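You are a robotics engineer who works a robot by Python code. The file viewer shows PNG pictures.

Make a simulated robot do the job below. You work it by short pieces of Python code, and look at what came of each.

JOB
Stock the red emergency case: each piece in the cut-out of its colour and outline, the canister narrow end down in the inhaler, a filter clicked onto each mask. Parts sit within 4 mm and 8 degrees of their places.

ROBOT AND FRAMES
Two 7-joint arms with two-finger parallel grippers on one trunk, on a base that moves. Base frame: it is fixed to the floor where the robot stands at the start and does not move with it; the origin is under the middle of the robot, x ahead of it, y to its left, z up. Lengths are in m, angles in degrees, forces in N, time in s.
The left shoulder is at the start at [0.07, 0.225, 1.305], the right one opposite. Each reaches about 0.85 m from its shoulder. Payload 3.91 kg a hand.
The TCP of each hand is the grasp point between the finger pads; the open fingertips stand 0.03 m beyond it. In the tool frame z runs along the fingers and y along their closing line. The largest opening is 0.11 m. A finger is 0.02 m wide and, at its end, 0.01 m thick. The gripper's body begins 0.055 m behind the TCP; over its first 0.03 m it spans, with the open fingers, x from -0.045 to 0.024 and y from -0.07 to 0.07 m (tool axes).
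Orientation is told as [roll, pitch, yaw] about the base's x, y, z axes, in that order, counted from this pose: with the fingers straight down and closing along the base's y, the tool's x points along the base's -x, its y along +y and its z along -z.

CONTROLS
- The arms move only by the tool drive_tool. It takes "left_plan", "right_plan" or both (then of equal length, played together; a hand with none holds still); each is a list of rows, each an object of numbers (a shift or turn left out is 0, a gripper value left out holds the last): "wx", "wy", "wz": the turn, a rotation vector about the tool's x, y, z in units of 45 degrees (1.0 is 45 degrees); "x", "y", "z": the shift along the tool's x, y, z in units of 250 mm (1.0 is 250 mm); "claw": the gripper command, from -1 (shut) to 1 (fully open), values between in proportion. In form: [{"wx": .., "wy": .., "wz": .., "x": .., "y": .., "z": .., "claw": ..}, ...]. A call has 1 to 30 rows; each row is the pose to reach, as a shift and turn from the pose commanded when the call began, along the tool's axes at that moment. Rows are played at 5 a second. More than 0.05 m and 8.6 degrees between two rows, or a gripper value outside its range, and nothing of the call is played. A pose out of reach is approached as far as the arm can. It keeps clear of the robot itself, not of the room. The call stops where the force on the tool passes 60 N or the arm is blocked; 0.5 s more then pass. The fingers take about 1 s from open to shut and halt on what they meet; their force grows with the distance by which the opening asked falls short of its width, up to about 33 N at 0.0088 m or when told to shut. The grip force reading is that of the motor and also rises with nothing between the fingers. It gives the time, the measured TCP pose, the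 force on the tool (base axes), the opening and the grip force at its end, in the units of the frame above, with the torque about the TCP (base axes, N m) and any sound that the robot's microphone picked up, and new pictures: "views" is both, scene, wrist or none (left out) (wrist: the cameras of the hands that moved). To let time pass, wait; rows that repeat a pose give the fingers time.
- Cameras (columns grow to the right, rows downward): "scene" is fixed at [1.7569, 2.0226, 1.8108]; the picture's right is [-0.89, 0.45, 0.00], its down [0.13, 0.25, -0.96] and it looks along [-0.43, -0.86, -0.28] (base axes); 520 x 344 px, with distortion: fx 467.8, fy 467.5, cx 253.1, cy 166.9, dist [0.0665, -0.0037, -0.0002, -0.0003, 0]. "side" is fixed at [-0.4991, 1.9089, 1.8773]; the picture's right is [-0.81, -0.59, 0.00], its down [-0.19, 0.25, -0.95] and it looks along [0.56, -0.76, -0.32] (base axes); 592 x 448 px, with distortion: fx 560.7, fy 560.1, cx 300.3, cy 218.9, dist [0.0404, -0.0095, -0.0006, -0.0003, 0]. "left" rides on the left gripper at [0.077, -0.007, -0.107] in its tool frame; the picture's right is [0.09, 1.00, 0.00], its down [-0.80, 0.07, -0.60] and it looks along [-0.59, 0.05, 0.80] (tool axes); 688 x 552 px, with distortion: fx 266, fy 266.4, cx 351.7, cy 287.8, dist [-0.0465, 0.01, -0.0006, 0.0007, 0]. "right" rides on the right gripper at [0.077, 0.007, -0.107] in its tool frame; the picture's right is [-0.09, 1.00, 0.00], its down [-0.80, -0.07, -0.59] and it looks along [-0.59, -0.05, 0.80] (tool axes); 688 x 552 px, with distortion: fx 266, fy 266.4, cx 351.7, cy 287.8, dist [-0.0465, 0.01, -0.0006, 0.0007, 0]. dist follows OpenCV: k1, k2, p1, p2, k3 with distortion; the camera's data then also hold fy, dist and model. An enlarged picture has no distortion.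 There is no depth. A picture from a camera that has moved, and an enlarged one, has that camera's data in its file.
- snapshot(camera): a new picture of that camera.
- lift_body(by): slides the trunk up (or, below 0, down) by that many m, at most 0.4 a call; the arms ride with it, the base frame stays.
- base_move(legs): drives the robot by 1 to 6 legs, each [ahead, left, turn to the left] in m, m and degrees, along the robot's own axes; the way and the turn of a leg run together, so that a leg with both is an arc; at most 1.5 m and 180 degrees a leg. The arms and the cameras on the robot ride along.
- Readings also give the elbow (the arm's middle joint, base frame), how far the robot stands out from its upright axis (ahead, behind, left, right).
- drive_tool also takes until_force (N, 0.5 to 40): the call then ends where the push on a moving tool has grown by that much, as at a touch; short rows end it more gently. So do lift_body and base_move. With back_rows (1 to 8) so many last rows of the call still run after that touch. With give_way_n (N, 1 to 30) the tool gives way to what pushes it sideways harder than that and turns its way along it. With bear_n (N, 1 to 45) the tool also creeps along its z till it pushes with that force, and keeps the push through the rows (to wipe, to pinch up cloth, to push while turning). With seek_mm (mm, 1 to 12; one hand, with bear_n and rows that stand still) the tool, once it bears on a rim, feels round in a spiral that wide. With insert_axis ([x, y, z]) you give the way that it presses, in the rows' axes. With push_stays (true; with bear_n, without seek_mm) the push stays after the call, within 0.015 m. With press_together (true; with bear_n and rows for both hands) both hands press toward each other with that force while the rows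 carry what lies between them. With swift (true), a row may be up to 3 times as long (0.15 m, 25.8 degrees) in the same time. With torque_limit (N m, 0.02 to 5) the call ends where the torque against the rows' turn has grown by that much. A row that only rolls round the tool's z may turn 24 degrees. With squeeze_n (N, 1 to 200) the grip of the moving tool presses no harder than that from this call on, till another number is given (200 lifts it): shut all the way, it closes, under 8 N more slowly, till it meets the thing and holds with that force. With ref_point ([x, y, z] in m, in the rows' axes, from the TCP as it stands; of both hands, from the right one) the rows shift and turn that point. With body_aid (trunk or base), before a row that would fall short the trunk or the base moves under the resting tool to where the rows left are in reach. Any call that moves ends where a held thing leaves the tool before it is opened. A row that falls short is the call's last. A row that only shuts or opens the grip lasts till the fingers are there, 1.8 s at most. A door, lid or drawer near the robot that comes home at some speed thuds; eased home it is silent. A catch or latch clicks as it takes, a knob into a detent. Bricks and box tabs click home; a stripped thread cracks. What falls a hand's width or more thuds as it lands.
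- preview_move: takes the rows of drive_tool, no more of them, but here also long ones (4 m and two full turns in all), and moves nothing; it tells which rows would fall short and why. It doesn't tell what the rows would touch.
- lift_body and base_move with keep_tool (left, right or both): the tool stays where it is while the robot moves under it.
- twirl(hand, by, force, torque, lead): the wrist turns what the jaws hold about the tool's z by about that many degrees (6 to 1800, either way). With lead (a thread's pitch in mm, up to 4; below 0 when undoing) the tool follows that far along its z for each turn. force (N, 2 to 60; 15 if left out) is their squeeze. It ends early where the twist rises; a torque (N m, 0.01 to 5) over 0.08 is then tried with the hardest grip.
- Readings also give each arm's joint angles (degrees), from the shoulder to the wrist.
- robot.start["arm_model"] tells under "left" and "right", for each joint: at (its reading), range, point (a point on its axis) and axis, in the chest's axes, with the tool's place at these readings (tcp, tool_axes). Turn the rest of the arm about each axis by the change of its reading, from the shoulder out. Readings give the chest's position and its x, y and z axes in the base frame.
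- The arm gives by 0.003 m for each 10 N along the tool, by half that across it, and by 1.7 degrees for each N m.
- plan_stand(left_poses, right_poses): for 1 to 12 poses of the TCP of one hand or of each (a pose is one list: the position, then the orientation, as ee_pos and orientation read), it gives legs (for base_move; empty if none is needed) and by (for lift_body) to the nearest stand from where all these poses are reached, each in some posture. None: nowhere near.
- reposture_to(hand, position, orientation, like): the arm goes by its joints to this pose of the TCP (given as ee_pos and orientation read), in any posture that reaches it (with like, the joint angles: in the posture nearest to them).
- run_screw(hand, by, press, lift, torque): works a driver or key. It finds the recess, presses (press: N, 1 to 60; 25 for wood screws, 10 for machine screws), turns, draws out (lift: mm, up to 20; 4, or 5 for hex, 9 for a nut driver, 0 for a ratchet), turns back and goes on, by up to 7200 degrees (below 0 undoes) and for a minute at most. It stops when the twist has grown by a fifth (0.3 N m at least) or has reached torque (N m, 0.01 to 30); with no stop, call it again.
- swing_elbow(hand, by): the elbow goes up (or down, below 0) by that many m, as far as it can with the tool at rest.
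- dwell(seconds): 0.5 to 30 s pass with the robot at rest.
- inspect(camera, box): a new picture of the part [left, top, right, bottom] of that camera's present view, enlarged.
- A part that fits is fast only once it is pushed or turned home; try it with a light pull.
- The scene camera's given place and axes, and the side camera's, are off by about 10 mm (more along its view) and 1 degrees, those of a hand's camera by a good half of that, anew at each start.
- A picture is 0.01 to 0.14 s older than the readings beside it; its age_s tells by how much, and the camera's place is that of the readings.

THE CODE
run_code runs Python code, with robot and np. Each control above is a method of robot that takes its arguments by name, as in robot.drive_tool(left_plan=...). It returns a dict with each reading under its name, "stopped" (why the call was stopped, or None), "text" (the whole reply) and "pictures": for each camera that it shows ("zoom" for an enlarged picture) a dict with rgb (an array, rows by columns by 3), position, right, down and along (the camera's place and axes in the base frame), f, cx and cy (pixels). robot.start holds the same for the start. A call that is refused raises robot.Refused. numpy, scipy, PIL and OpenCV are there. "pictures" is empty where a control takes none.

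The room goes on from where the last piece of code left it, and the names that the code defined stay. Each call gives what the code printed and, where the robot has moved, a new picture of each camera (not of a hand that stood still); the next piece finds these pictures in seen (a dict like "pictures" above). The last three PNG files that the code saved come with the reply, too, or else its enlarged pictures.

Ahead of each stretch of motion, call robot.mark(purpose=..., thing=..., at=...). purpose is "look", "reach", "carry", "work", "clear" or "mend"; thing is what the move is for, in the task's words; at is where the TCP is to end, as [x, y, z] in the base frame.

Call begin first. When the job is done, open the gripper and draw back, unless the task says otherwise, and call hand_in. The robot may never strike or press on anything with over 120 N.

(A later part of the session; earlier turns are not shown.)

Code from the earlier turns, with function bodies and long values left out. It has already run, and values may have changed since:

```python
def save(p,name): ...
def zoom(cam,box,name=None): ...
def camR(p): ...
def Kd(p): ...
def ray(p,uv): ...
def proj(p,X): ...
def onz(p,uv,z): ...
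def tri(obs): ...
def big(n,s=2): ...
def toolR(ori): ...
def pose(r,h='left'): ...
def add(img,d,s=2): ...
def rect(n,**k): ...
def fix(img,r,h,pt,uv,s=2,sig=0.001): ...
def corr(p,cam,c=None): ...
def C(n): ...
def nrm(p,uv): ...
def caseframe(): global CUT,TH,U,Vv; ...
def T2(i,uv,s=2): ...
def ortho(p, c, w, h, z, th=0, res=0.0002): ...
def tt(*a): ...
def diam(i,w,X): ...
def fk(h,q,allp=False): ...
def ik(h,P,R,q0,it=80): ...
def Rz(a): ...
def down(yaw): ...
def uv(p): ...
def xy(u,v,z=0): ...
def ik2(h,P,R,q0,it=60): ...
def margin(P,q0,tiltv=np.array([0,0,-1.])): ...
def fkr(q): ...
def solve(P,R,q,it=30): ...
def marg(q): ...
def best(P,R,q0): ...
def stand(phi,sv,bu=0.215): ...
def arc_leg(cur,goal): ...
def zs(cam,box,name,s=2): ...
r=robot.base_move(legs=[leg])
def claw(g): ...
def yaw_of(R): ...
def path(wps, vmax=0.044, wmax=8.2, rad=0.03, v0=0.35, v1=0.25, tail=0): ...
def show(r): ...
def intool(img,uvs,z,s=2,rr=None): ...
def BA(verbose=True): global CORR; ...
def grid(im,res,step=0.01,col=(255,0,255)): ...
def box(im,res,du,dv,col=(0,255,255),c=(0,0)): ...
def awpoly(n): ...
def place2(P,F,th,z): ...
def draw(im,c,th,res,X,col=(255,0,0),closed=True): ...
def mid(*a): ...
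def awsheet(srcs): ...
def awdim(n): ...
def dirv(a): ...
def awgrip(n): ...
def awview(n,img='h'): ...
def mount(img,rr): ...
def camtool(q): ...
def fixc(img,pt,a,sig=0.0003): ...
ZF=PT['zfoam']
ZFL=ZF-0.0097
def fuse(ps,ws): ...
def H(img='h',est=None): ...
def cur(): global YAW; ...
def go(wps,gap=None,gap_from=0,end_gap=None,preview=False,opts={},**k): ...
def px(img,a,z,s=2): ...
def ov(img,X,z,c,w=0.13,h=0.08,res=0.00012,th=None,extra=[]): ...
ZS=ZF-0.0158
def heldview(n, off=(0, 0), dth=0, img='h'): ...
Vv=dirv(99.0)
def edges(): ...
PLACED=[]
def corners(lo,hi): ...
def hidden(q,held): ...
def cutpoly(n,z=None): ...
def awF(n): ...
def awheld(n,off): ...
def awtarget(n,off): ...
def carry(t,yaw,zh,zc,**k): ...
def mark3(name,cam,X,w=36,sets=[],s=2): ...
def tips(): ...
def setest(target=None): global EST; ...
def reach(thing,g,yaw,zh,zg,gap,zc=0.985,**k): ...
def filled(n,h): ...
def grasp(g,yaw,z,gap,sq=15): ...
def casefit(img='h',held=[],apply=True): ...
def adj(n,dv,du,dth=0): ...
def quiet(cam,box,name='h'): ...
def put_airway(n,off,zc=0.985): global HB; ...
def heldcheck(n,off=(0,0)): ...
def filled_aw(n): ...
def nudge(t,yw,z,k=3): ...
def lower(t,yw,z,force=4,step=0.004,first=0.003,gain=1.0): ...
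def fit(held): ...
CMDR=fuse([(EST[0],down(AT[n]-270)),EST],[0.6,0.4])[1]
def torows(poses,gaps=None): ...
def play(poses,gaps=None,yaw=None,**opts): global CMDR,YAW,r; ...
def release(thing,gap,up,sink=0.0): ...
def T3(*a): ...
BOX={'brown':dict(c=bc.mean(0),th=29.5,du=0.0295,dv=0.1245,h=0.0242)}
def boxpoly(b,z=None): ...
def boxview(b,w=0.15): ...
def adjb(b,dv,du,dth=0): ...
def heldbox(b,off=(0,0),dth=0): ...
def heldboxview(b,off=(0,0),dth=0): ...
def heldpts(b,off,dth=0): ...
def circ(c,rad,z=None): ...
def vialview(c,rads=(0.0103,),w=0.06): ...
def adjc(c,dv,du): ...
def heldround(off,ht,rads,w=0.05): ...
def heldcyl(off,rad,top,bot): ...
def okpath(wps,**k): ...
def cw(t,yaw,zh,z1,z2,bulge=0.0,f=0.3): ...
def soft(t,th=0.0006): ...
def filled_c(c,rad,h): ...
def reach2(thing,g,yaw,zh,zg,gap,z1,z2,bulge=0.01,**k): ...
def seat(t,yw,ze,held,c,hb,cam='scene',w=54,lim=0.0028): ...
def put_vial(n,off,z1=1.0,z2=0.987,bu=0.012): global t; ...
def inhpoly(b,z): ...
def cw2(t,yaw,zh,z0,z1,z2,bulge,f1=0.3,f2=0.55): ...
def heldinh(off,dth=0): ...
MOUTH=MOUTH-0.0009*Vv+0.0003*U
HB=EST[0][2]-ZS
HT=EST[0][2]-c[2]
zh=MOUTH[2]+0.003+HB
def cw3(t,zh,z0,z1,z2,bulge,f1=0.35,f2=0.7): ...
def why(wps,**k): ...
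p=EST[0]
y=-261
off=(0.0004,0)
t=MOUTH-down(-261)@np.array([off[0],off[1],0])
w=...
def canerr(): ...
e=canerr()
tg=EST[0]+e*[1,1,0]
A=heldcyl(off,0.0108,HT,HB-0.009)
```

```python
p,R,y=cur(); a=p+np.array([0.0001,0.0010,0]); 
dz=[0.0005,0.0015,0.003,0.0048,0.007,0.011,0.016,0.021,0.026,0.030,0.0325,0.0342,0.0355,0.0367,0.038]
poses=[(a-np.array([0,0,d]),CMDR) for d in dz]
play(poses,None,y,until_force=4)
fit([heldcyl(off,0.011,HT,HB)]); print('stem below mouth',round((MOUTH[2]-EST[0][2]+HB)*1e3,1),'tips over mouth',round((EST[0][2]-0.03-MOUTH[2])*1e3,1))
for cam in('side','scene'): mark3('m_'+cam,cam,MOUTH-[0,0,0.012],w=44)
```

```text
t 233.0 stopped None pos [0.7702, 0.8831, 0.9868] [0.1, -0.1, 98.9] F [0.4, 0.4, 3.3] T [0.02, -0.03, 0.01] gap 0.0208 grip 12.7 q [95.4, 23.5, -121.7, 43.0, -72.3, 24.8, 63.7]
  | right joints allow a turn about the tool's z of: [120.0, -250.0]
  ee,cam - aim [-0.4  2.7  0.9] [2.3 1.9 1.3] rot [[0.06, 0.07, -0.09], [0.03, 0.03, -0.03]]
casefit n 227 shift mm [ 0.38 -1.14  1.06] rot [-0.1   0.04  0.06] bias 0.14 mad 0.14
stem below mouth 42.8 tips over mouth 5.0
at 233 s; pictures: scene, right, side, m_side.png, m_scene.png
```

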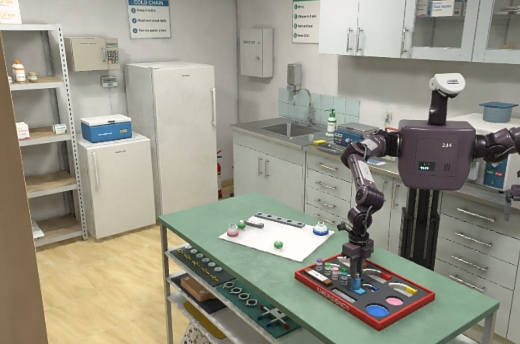

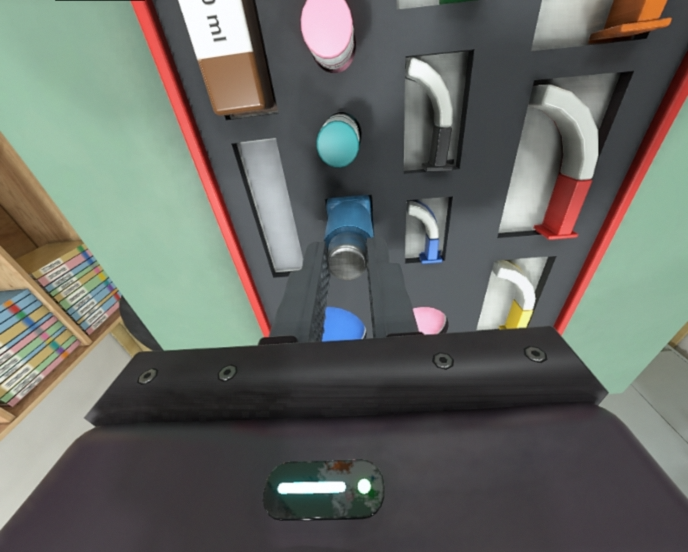

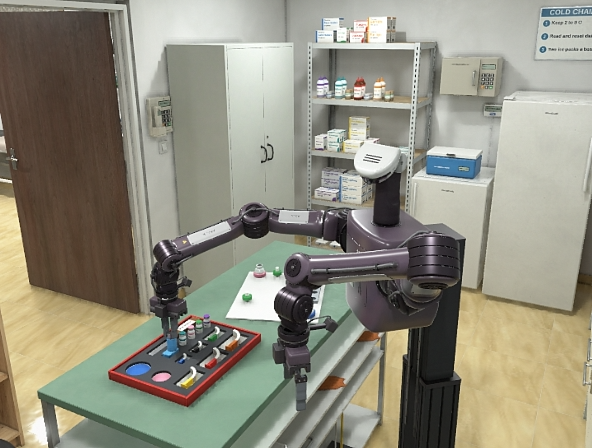

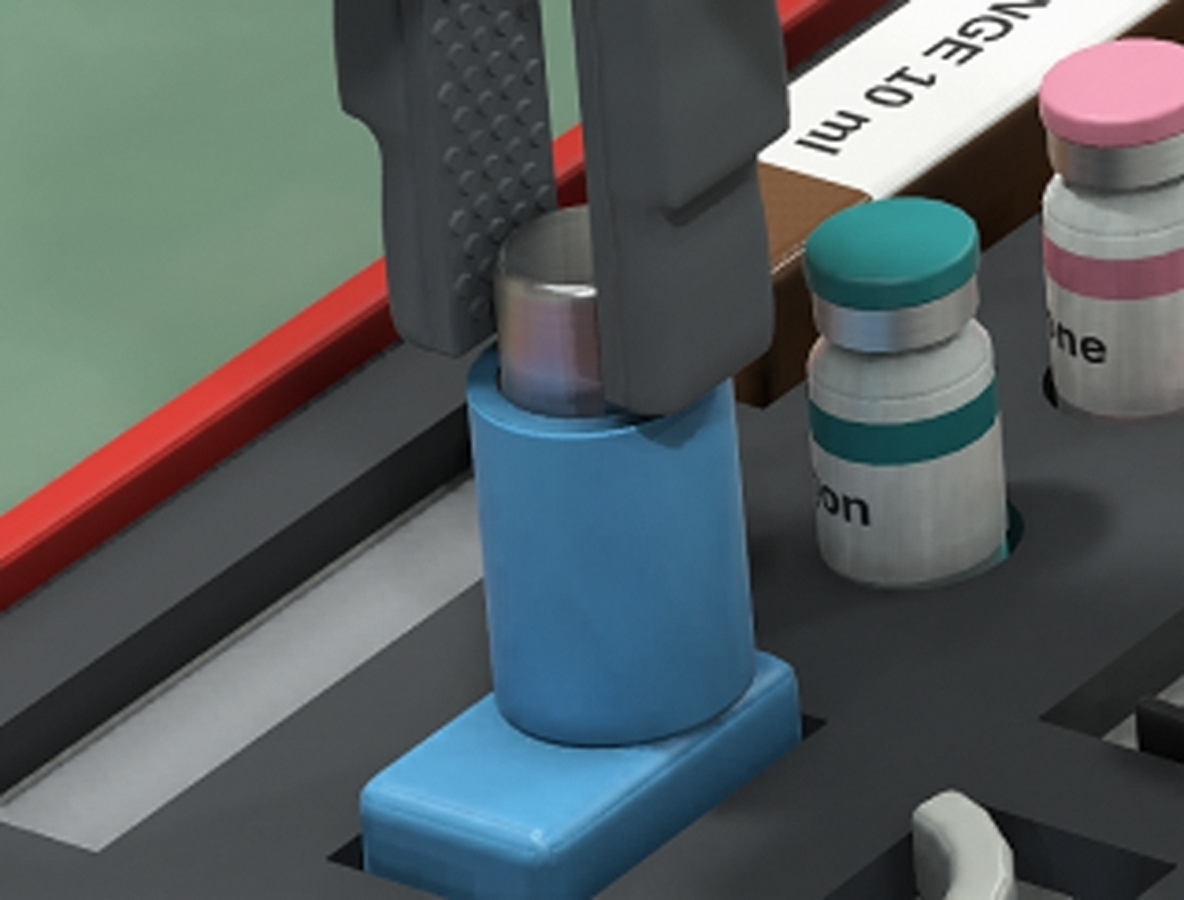

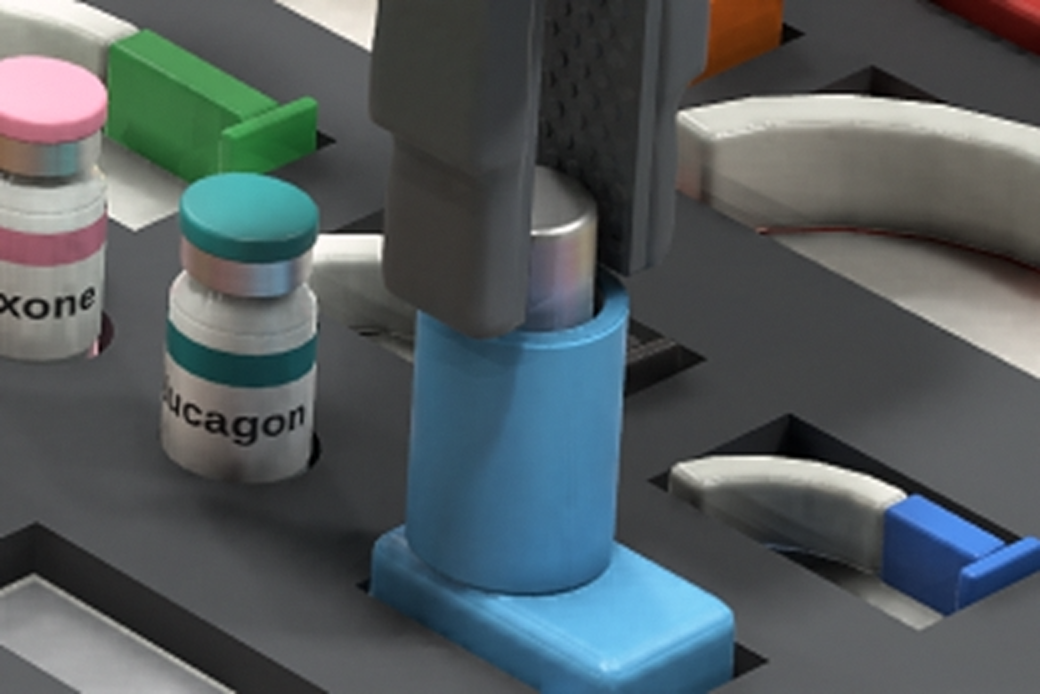

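```python
p,R,y=cur(); z0=p[2]
robot.mark(purpose='work',thing='canister',at=[float(p[0]),float(p[1]),float(p[2]-0.001)])
play([(p-np.array([0,0,d]),CMDR) for d in (0.001,0.002,0.003,0.003,0.003)],None,y)
fit([heldcyl(off,0.011,HT,HB)]); print('sank',round((z0-EST[0][2])*1e3,1))
mark3('m_side','side',MOUTH-[0,0,0.012],w=44)
```

```text
t 234.1 stopped None pos [0.7697, 0.8839, 0.9859] [0.1, -0.1, 99.0] F [0.4, -1.0, 10.1] T [-0.1, -0.02, -0.01] gap 0.0208 grip 12.9 q [95.1, 23.1, -121.8, 42.4, -72.2, 24.9, 63.6]
  | right_mean force: [0.39, -0.82, 9.6] / right joints allow a turn about the tool's z of: [120.0, -250.0]
  ee,cam - aim [-2.   3.2  1.2] [-0.2  1.9  2.7] rot [[0.05, 0.06, 0.02], [0.06, -0.01, -0.05]]
casefit n 227 shift mm [ 0.05 -0.92  1.26] rot [-0.17 -0.01  0.  ] bias 0.13 mad 0.14
sank 0.4
at 234 s; pictures: scene, side, m_side.png
```

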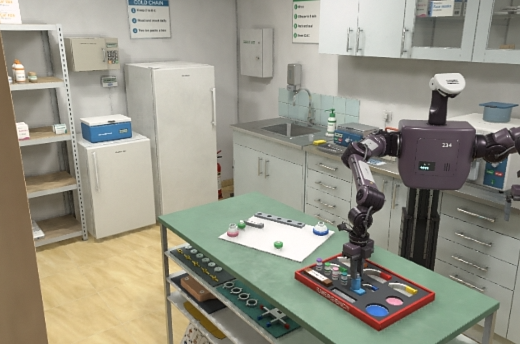

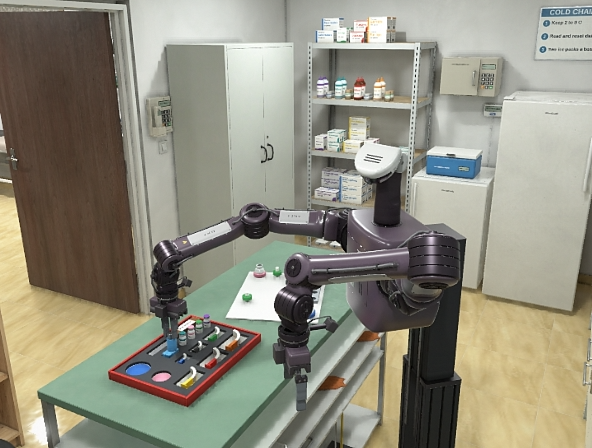

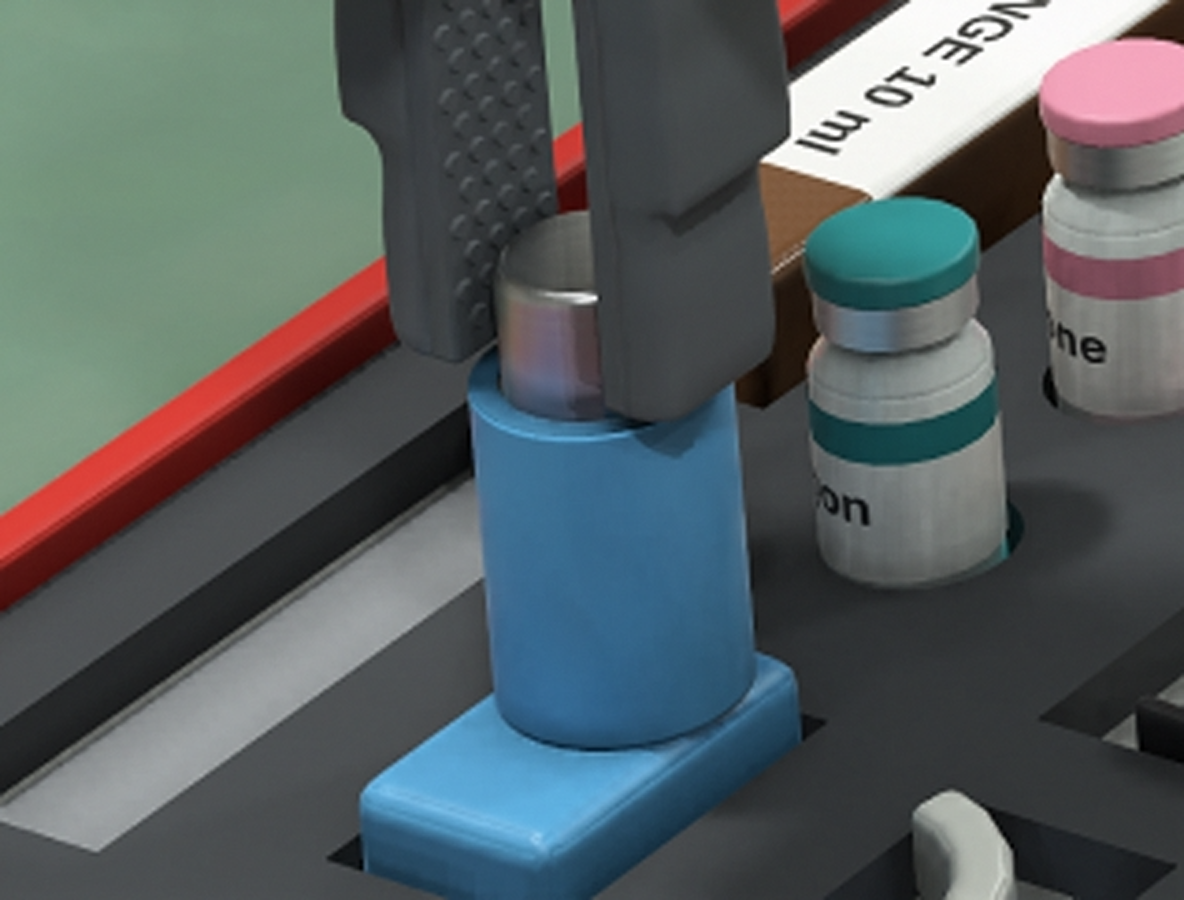

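```python
EST=(EST[0]-[0,0,0.0035],EST[1])
release('canister',0.033,0.028,sink=-0.0035); PLACED.append(np.vstack([circ(MOUTH,0.016),circ(MOUTH,0.012,MOUTH[2]+0.017)]))
mark3('s','side',MOUTH-[0,0,0.015],w=44)
b=BOX['grey']
reach2('grey syringe box',b['c'],b['th']-270,0.957,ZS+0.0435,0.04,0.99,0.978,bulge=-0.015)
quiet('right',[220,80,480,350]); save(boxview(b,0.13),'o1.png')
```

```text
t 235.8 stopped None pos [0.7697, 0.8836, 1.0136] [0.1, 0.0, 99.0] F [-0.5, 0.6, 0.2] T [-0.02, 0.01, 0.0] gap 0.0328 grip 0.0 q [98.3, 24.1, -121.0, 44.4, -75.2, 24.8, 63.1]
  | right joints allow a turn about the tool's z of: [110.0, -250.0]
  ee,cam - aim [-1.5  2.3 -1.7] [0.7 0.5 0.3] rot [[-0.06, 0.04, 0.02], [0.03, -0.06, 0.02]]
t 240.6 stopped None pos [0.8192, 0.198, 0.9546] [0.0, 0.1, 120.2] F [0.0, -1.0, -0.2] T [-0.01, -0.01, 0.04] gap 0.0396 grip 0.1 q [66.8, 102.5, -101.4, 52.7, -64.2, 23.9, -24.2]
  | right joints allow a turn about the tool's z of: [210.0, -240.0]
  ee,cam - aim [ 2.2  0.9 -0.9] [ 2.7  0.9 -0.9] rot [[-0.09, -0.05, 0.2], [-0.07, -0.13, 0.2]]
at 241 s; pictures: scene, right, side, s.png, o1.png
```

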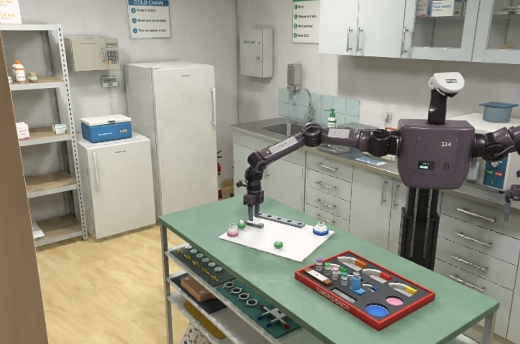

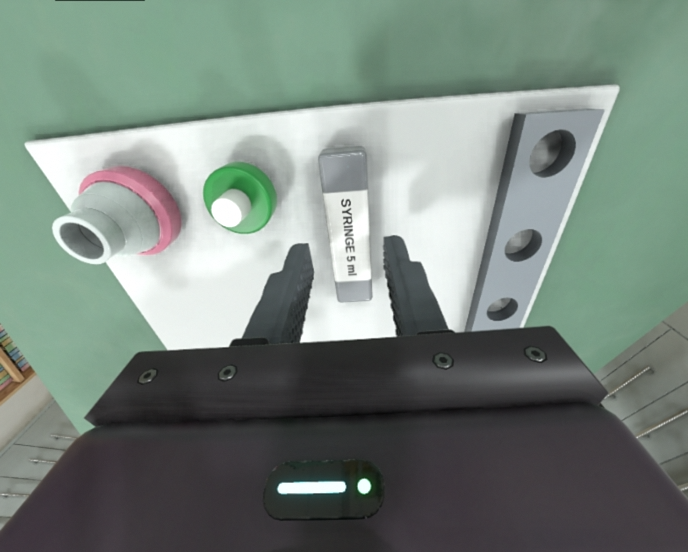

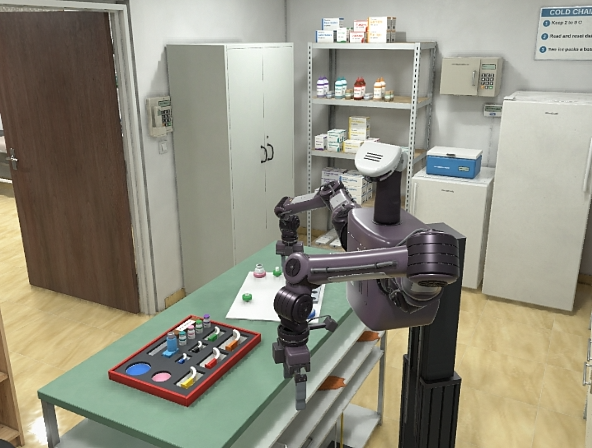

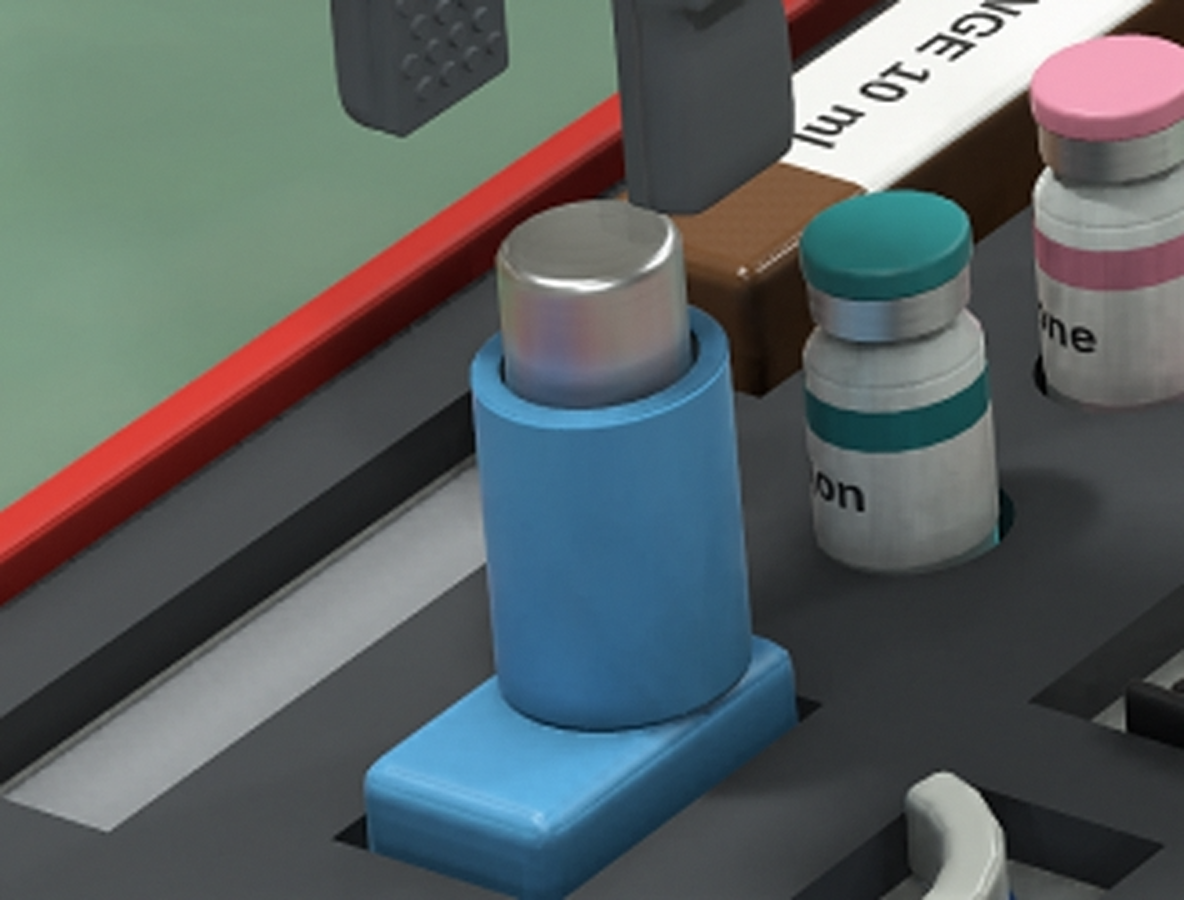

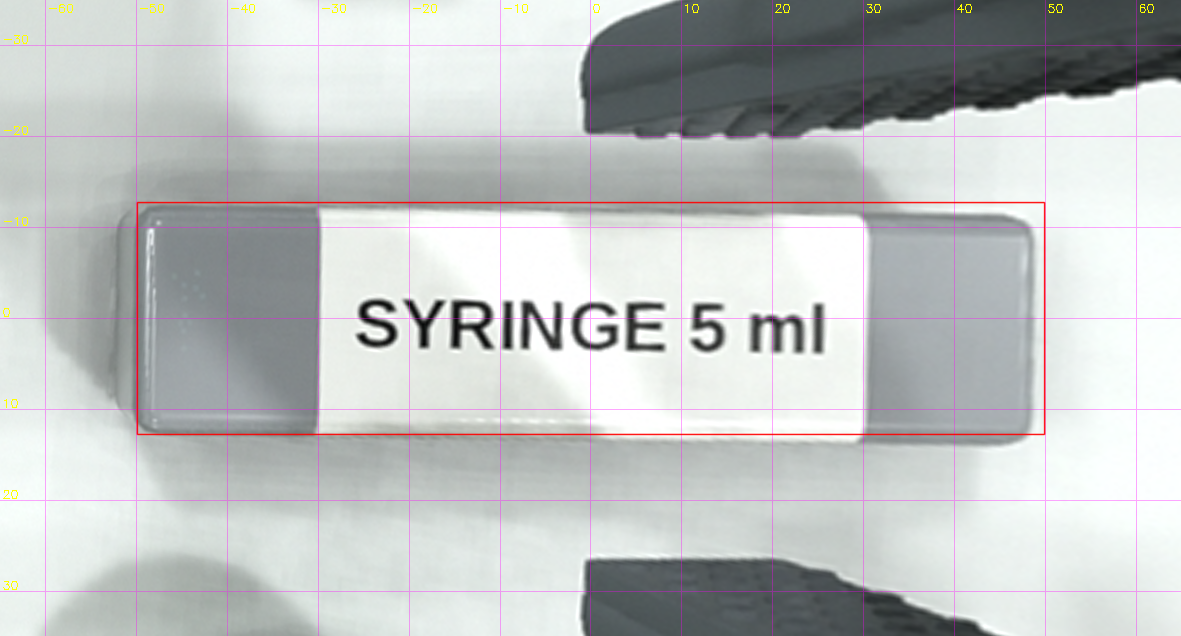

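```python
adjb(b,-0.2,0.6,-0.7)
grasp(b['c'],b['th']-270,ZS+0.0433,0.04)
HB=EST[0][2]-ZS; print(HB); save(heldboxview(b),'o1.png')
ql=robot.snapshot(camera='left')['pictures']['left']; Lc=corr(ql,'left')
for a in [(340,360),(480,272),(688,142),(563,72),(688,60)]: X=onz(Lc,a,0.0); print(a,X.round(2),uv(X).round(2))
print(r['robot x, y, heading'],uv(r['robot x, y, heading']),uv(r['left_ee_pos']),uv(r['left_elbow']))
```

```text
t 243.5 stopped None pos [0.8161, 0.1996, 0.9278] [0.4, 0.0, 119.5] F [0.2, -0.7, -0.4] T [0.02, 0.0, 0.04] gap 0.0254 grip 12.7 q [66.5, 99.9, -107.8, 51.6, -58.4, 27.3, -20.0]
  | right_mean force: [0.04, 0.08, 0.22] / right joints allow a turn about the tool's z of: [220.0, -230.0]
  ee,cam - aim [-1.6  2.4 -0.9] [0.7 0.6 1.1] rot [[-0.2, 0.35, 0.2], [-0.15, 0.36, 0.16]]
0.043479219953450166
(340, 360) [1.05 2.22 0.  ] [1.38 2.03]
(480, 272) [-0.04  2.06  0.  ] [0.29 2.04]
(688, 142) [-1.01  1.92  0.  ] [-0.7   2.06]
(563, 72) [-0.59  1.37  0.  ] [-0.37  1.44]
(688, 60) [-0.98  1.59  0.  ] [-0.72  1.72]
[0.1251, 0.5802, 50.5] [0.2143 0.5535] [0.3151 1.0122] [0.0287 0.9972]
at 244 s; pictures: scene, right, side, o1.png
```

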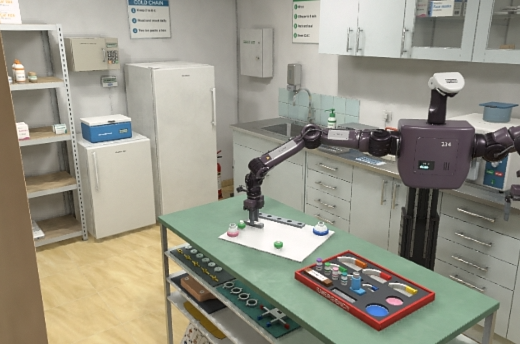

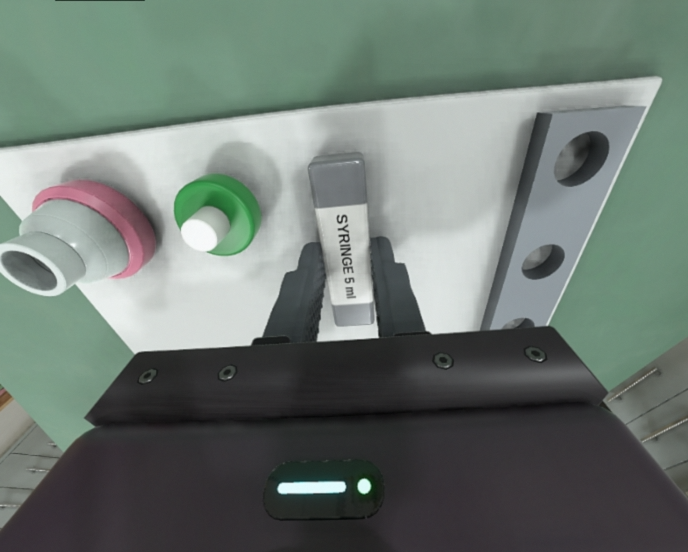

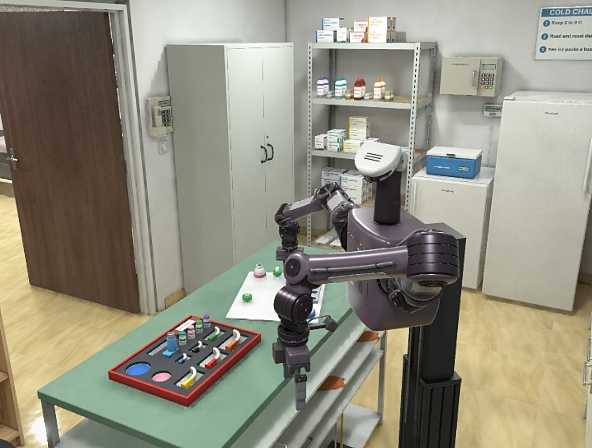

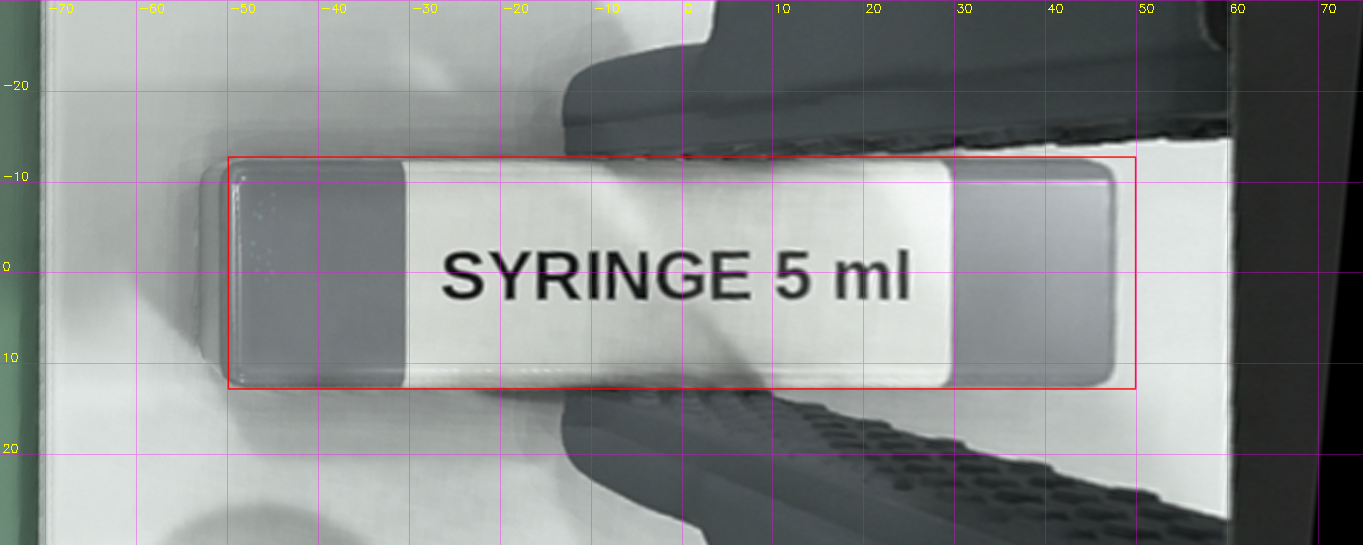

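```python
off=(0.0009,0); dth=0.1; yw=-261-dth; t=CUT['grey']['c']-down(yw)@np.array([off[0],off[1],0]); ze=max(ZFL+HB,ZF+0.0326)
robot.mark(purpose='carry',thing='grey syringe box',at=[float(t[0]),float(t[1]),float(ze)])
p,R,y=cur(); P1=xy(0.955,0.50)
go([(p[0],p[1],0.988,y),(P1[0],P1[1],0.988,yw)],v0=0.3,v1=0.25)
assert r['right_finger_gap']>0.02
def slide(dv,u=0.2145,head=50.5):
    global r,EST,CMDR
    c0=r['robot x, y, heading']; g=xy(u,uv(c0)[1]+dv); dR=CMDR@EST[1].T
    r=robot.base_move(legs=[arc_leg(c0,[g[0],g[1],head])]); show(r); print(r['robot x, y, heading'],uv(r['robot x, y, heading']))
    setest(None); CMDR=dR@EST[1]
slide(0.165)
print(uv(EST[0]),EST[0][2])
```

```text
t 246.9 stopped None pos [0.8636, 0.6424, 0.9871] [-0.1, -0.1, 99.1] F [-0.2, 0.2, -0.5] T [-0.03, -0.06, -0.01] gap 0.0255 grip 12.8 q [86.6, 61.6, -95.3, 56.6, -81.8, 3.1, 36.9]
  | right joints allow a turn about the tool's z of: [130.0, -220.0]
  ee,cam - aim [-1.4 -0.8  0.6] [ 0.3 -2.6 -0. ] rot [[0.11, -0.08, 0.2], [0.14, -0.16, 0.12]]
t 248.8 stopped None pos [0.8373, 0.8083, 0.9848] [-0.2, 0.1, 99.1] F [0.0, 0.0, -0.4] T [-0.01, 0.01, 0.0] gap 0.0255 grip 12.5 q [86.5, 61.5, -95.3, 56.6, -81.8, 3.1, 37.0]
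[0.0972, 0.7428, 51.0] [0.2122 0.7184]
[0.9537 0.667 ] 0.9870990492321686
at 249 s; pictures: scene, right, left, side
```

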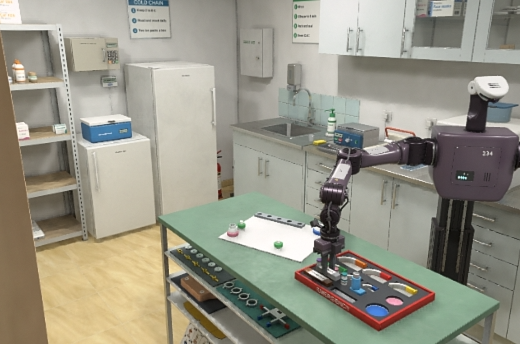

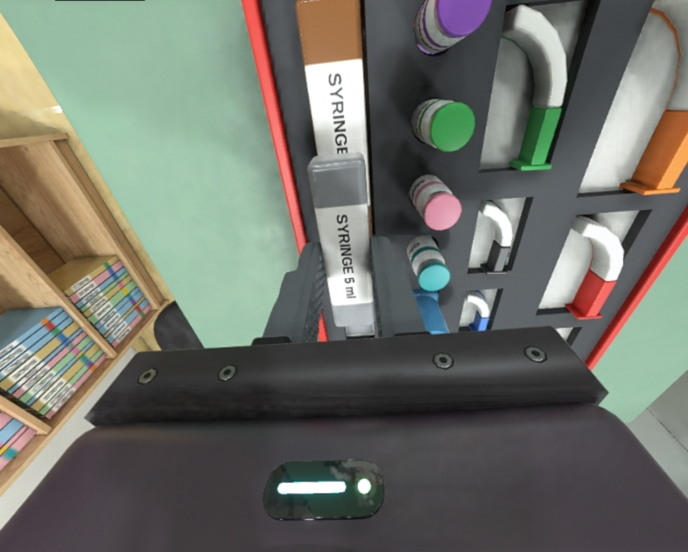

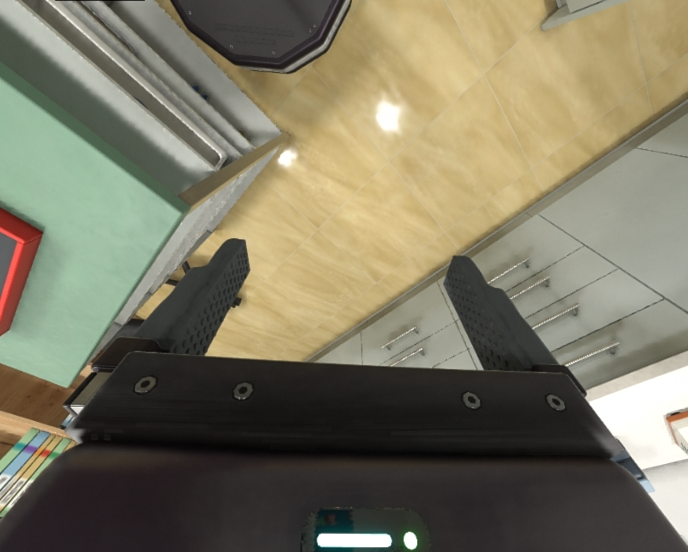

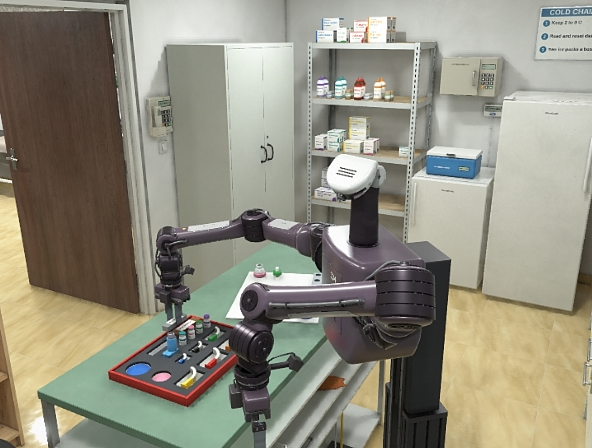

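```python
ok=fit([heldpts(b,off,dth)]); print(uv(EST[0]))
p,R,y=cur(); zh=ZF+0.006+HB
go([(t[0],t[1],zh+0.018,yw),(t[0],t[1],zh,yw)],vmax=0.028,v0=0.3,v1=0.22,rad=0.02)
save(heldboxview(b,off,dth),'o1.png')
seat(t,yw,ze,lambda:heldpts(b,off,dth),CUT['grey']['c'],HB,lim=0.0024)
```

```text
casefit n 122 shift mm [-0.   -1.09 -0.32] rot [-0.01  0.01 -0.03] bias 0.23 mad 0.06
[0.9536 0.666 ]
t 250.9 stopped None pos [0.8261, 0.8869, 0.9497] [-0.2, -0.1, 99.1] F [0.6, -0.4, 0.2] T [0.0, 0.02, -0.01] gap 0.0255 grip 13.2 q [87.4, 47.6, -106.9, 48.4, -74.1, 10.9, 44.2]
  | right joints allow a turn about the tool's z of: [130.0, -230.0]
  ee,cam - aim [-0.1  1.7 -0.9] [ 0.1 -0.5 -1. ] rot [[0.13, -0.18, 0.2], [0.11, -0.14, 0.14]]
casefit n 31 shift mm [-0.67 -2.08 -0.53] rot [-0.01 -0.01 -0.11] bias 0.11 mad 0.08
err [0.7 1.8] over foam 4.9
Traceback (most recent call last):
  File "code87", line 6, in <module>
    seat(t,yw,ze,lambda:heldpts(b,off,dth),CUT['grey']['c'],HB,lim=0.0024)
    ~~~~^^^^^^^^^^^^^^^^^^^^^^^^^^^^^^^^^^^^^^^^^^^^^^^^^^^^^^^^^^^^^^^^^^
  File "code64", line 4, in seat
    assert ok and np.linalg.norm(e)<0.006
           ^^^^^^^^^^^^^^^^^^^^^^^^^^^^^^
AssertionError
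at 251 s; pictures: scene, right, side, o1.png
```

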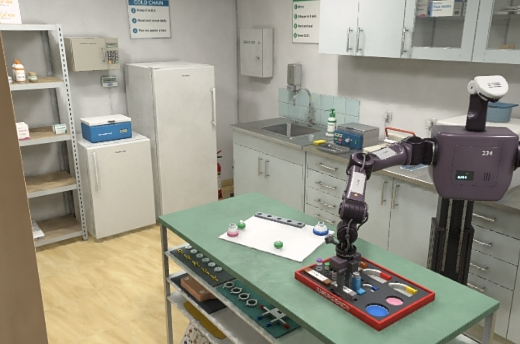

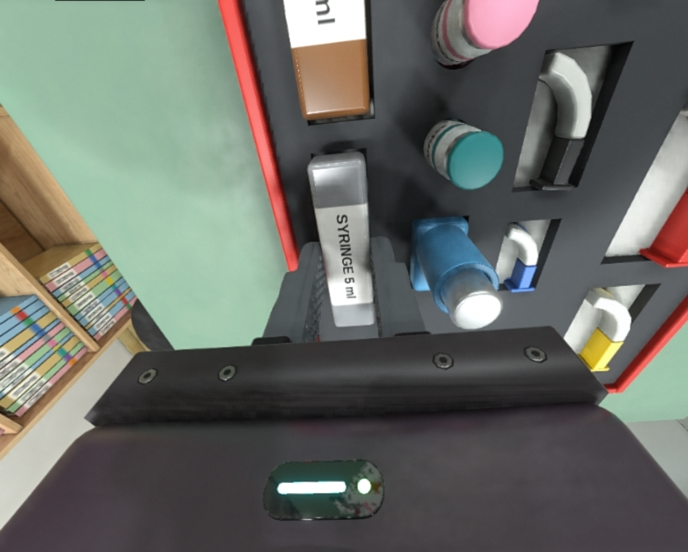

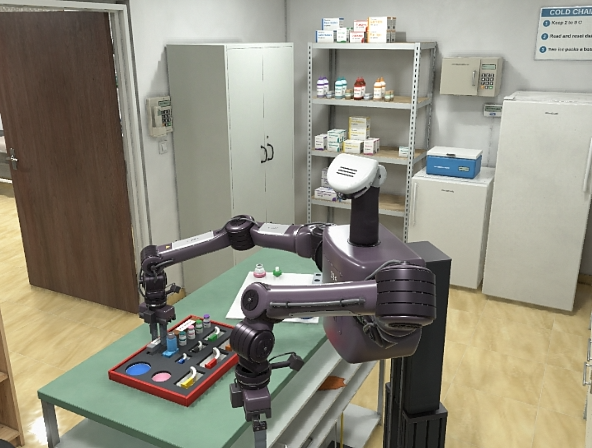

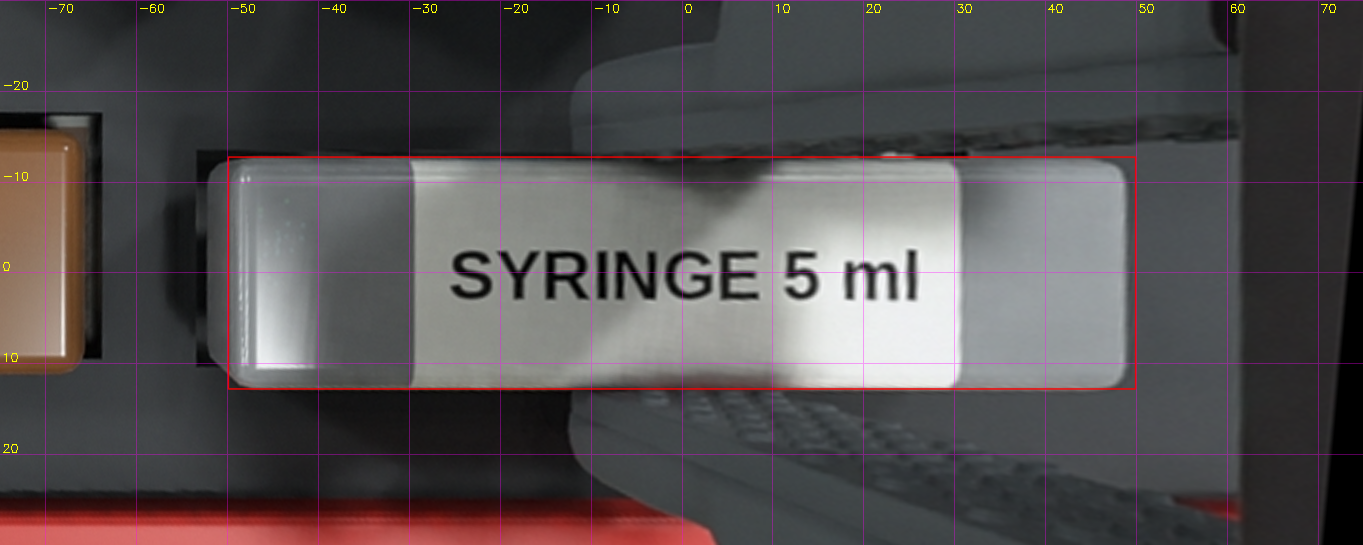

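```python
A=heldpts(b,off,dth)
for cam in('side','scene'): mark3('m_'+cam,cam,CUT['grey']['c']+[0,0,0.01],w=50,sets=[A[:4],A[4:],cutpoly('grey')])
quiet('right',[250,90,450,260]); save(ov('h',[cutpoly(k) for k in CUT],ZF,CUT['grey']['c']-0.05*Vv,w=0.06,h=0.06,res=0.00008,th=9),'o1.png')
```

```text
at 251 s; pictures: m_side.png, m_scene.png, o1.png
```

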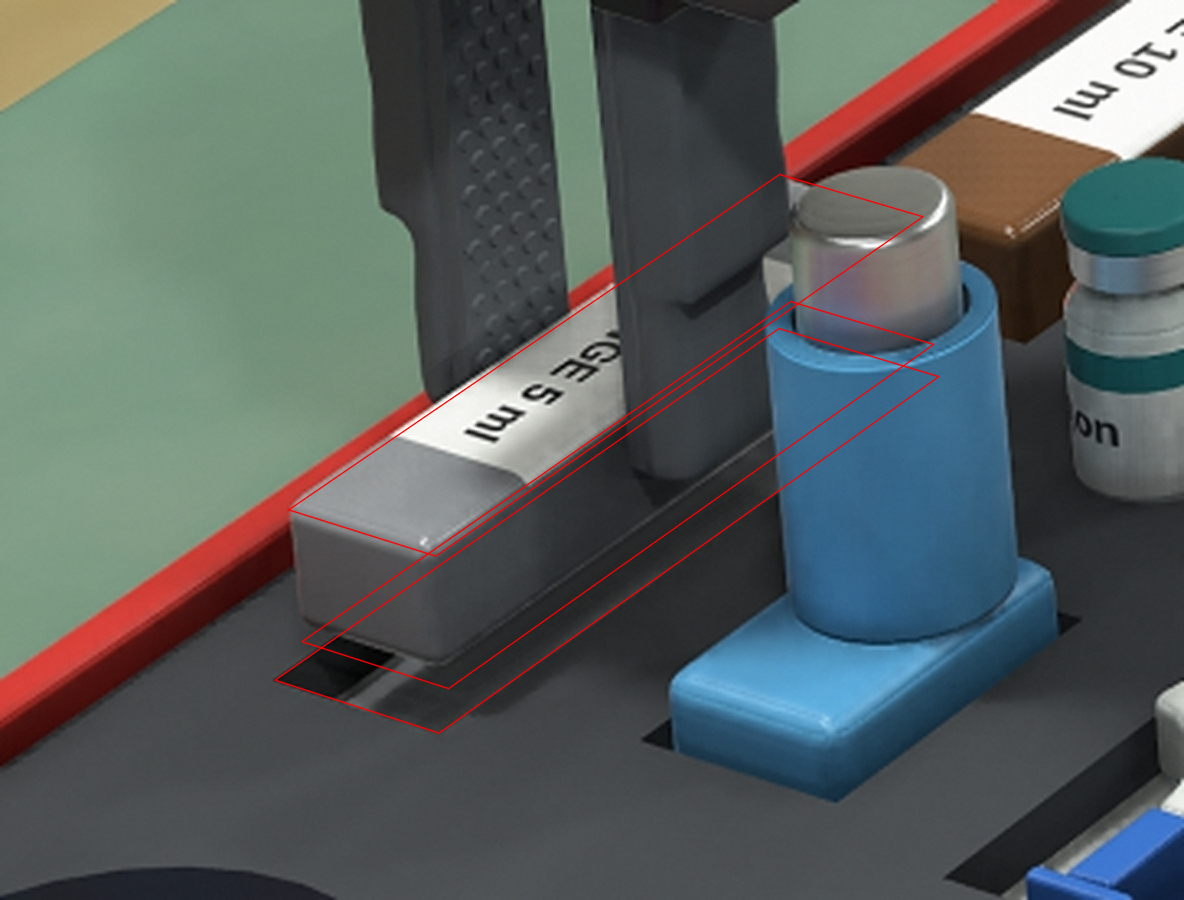

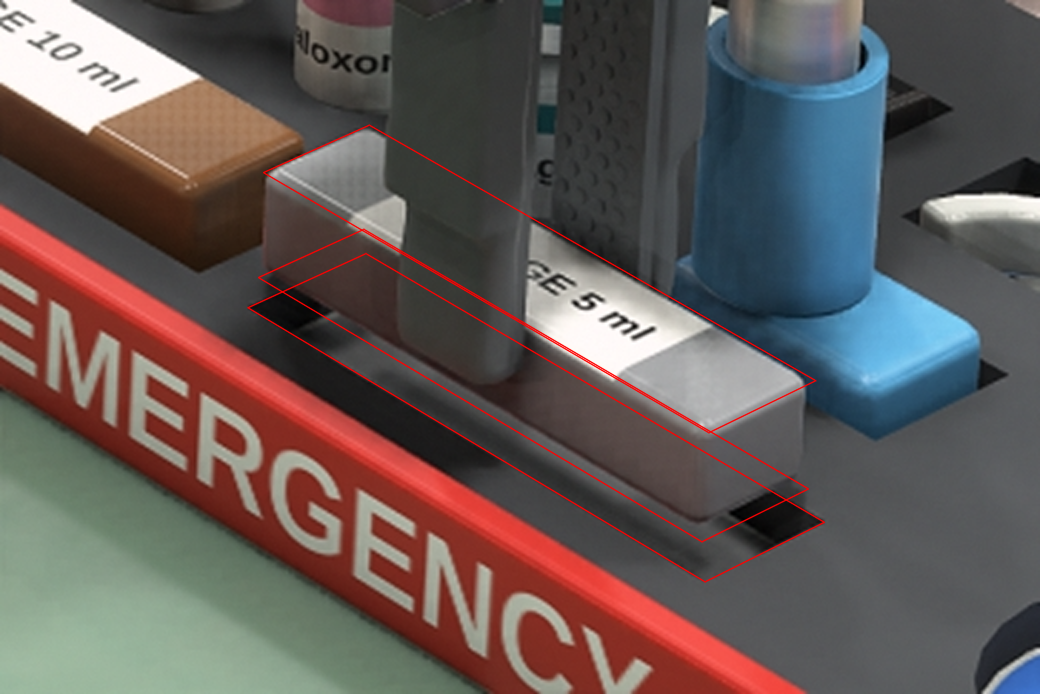

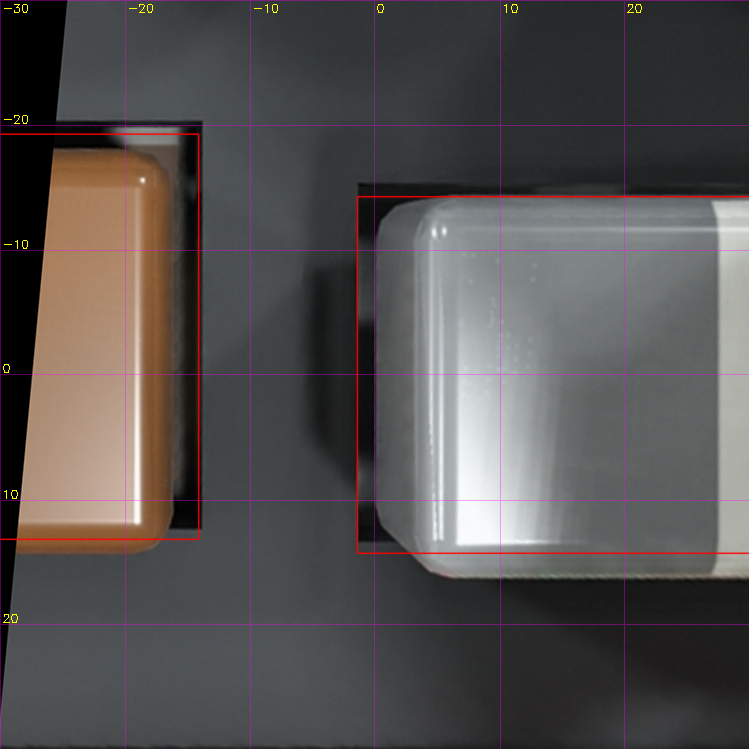

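```python
import inspect as I
lower(EST[0]+np.array([0,0.0012,0]), yw, ze+0.0003, first=0.003)
print(EST[0], 'bottom over floor', (EST[0][2]-HB-ZFL)*1e3)
c=np.array([t[0],t[1],ZF])
mark3('h','scene',c,w=60)
mark3('h2','side',c,w=70)
```

```text
t 252.4 stopped None pos [0.825, 0.8866, 0.9375] [-0.1, -0.1, 99.0] F [0.3, -0.1, -1.0] T [-0.02, 0.03, -0.01] gap 0.0255 grip 12.7 q [85.7, 46.5, -107.0, 46.6, -72.7, 11.4, 43.9]
  | right joints allow a turn about the tool's z of: [140.0, -230.0]
  ee,cam - aim [-0.6  2.   2.3] [0.4 1.3 2.1] rot [[0.11, -0.08, 0.1], [0.08, -0.08, -0.0]]
[0.8256 0.8856 0.9381] bottom over floor 1.635678219457648
at 252 s; pictures: scene, right, side, h.png, h2.png
```

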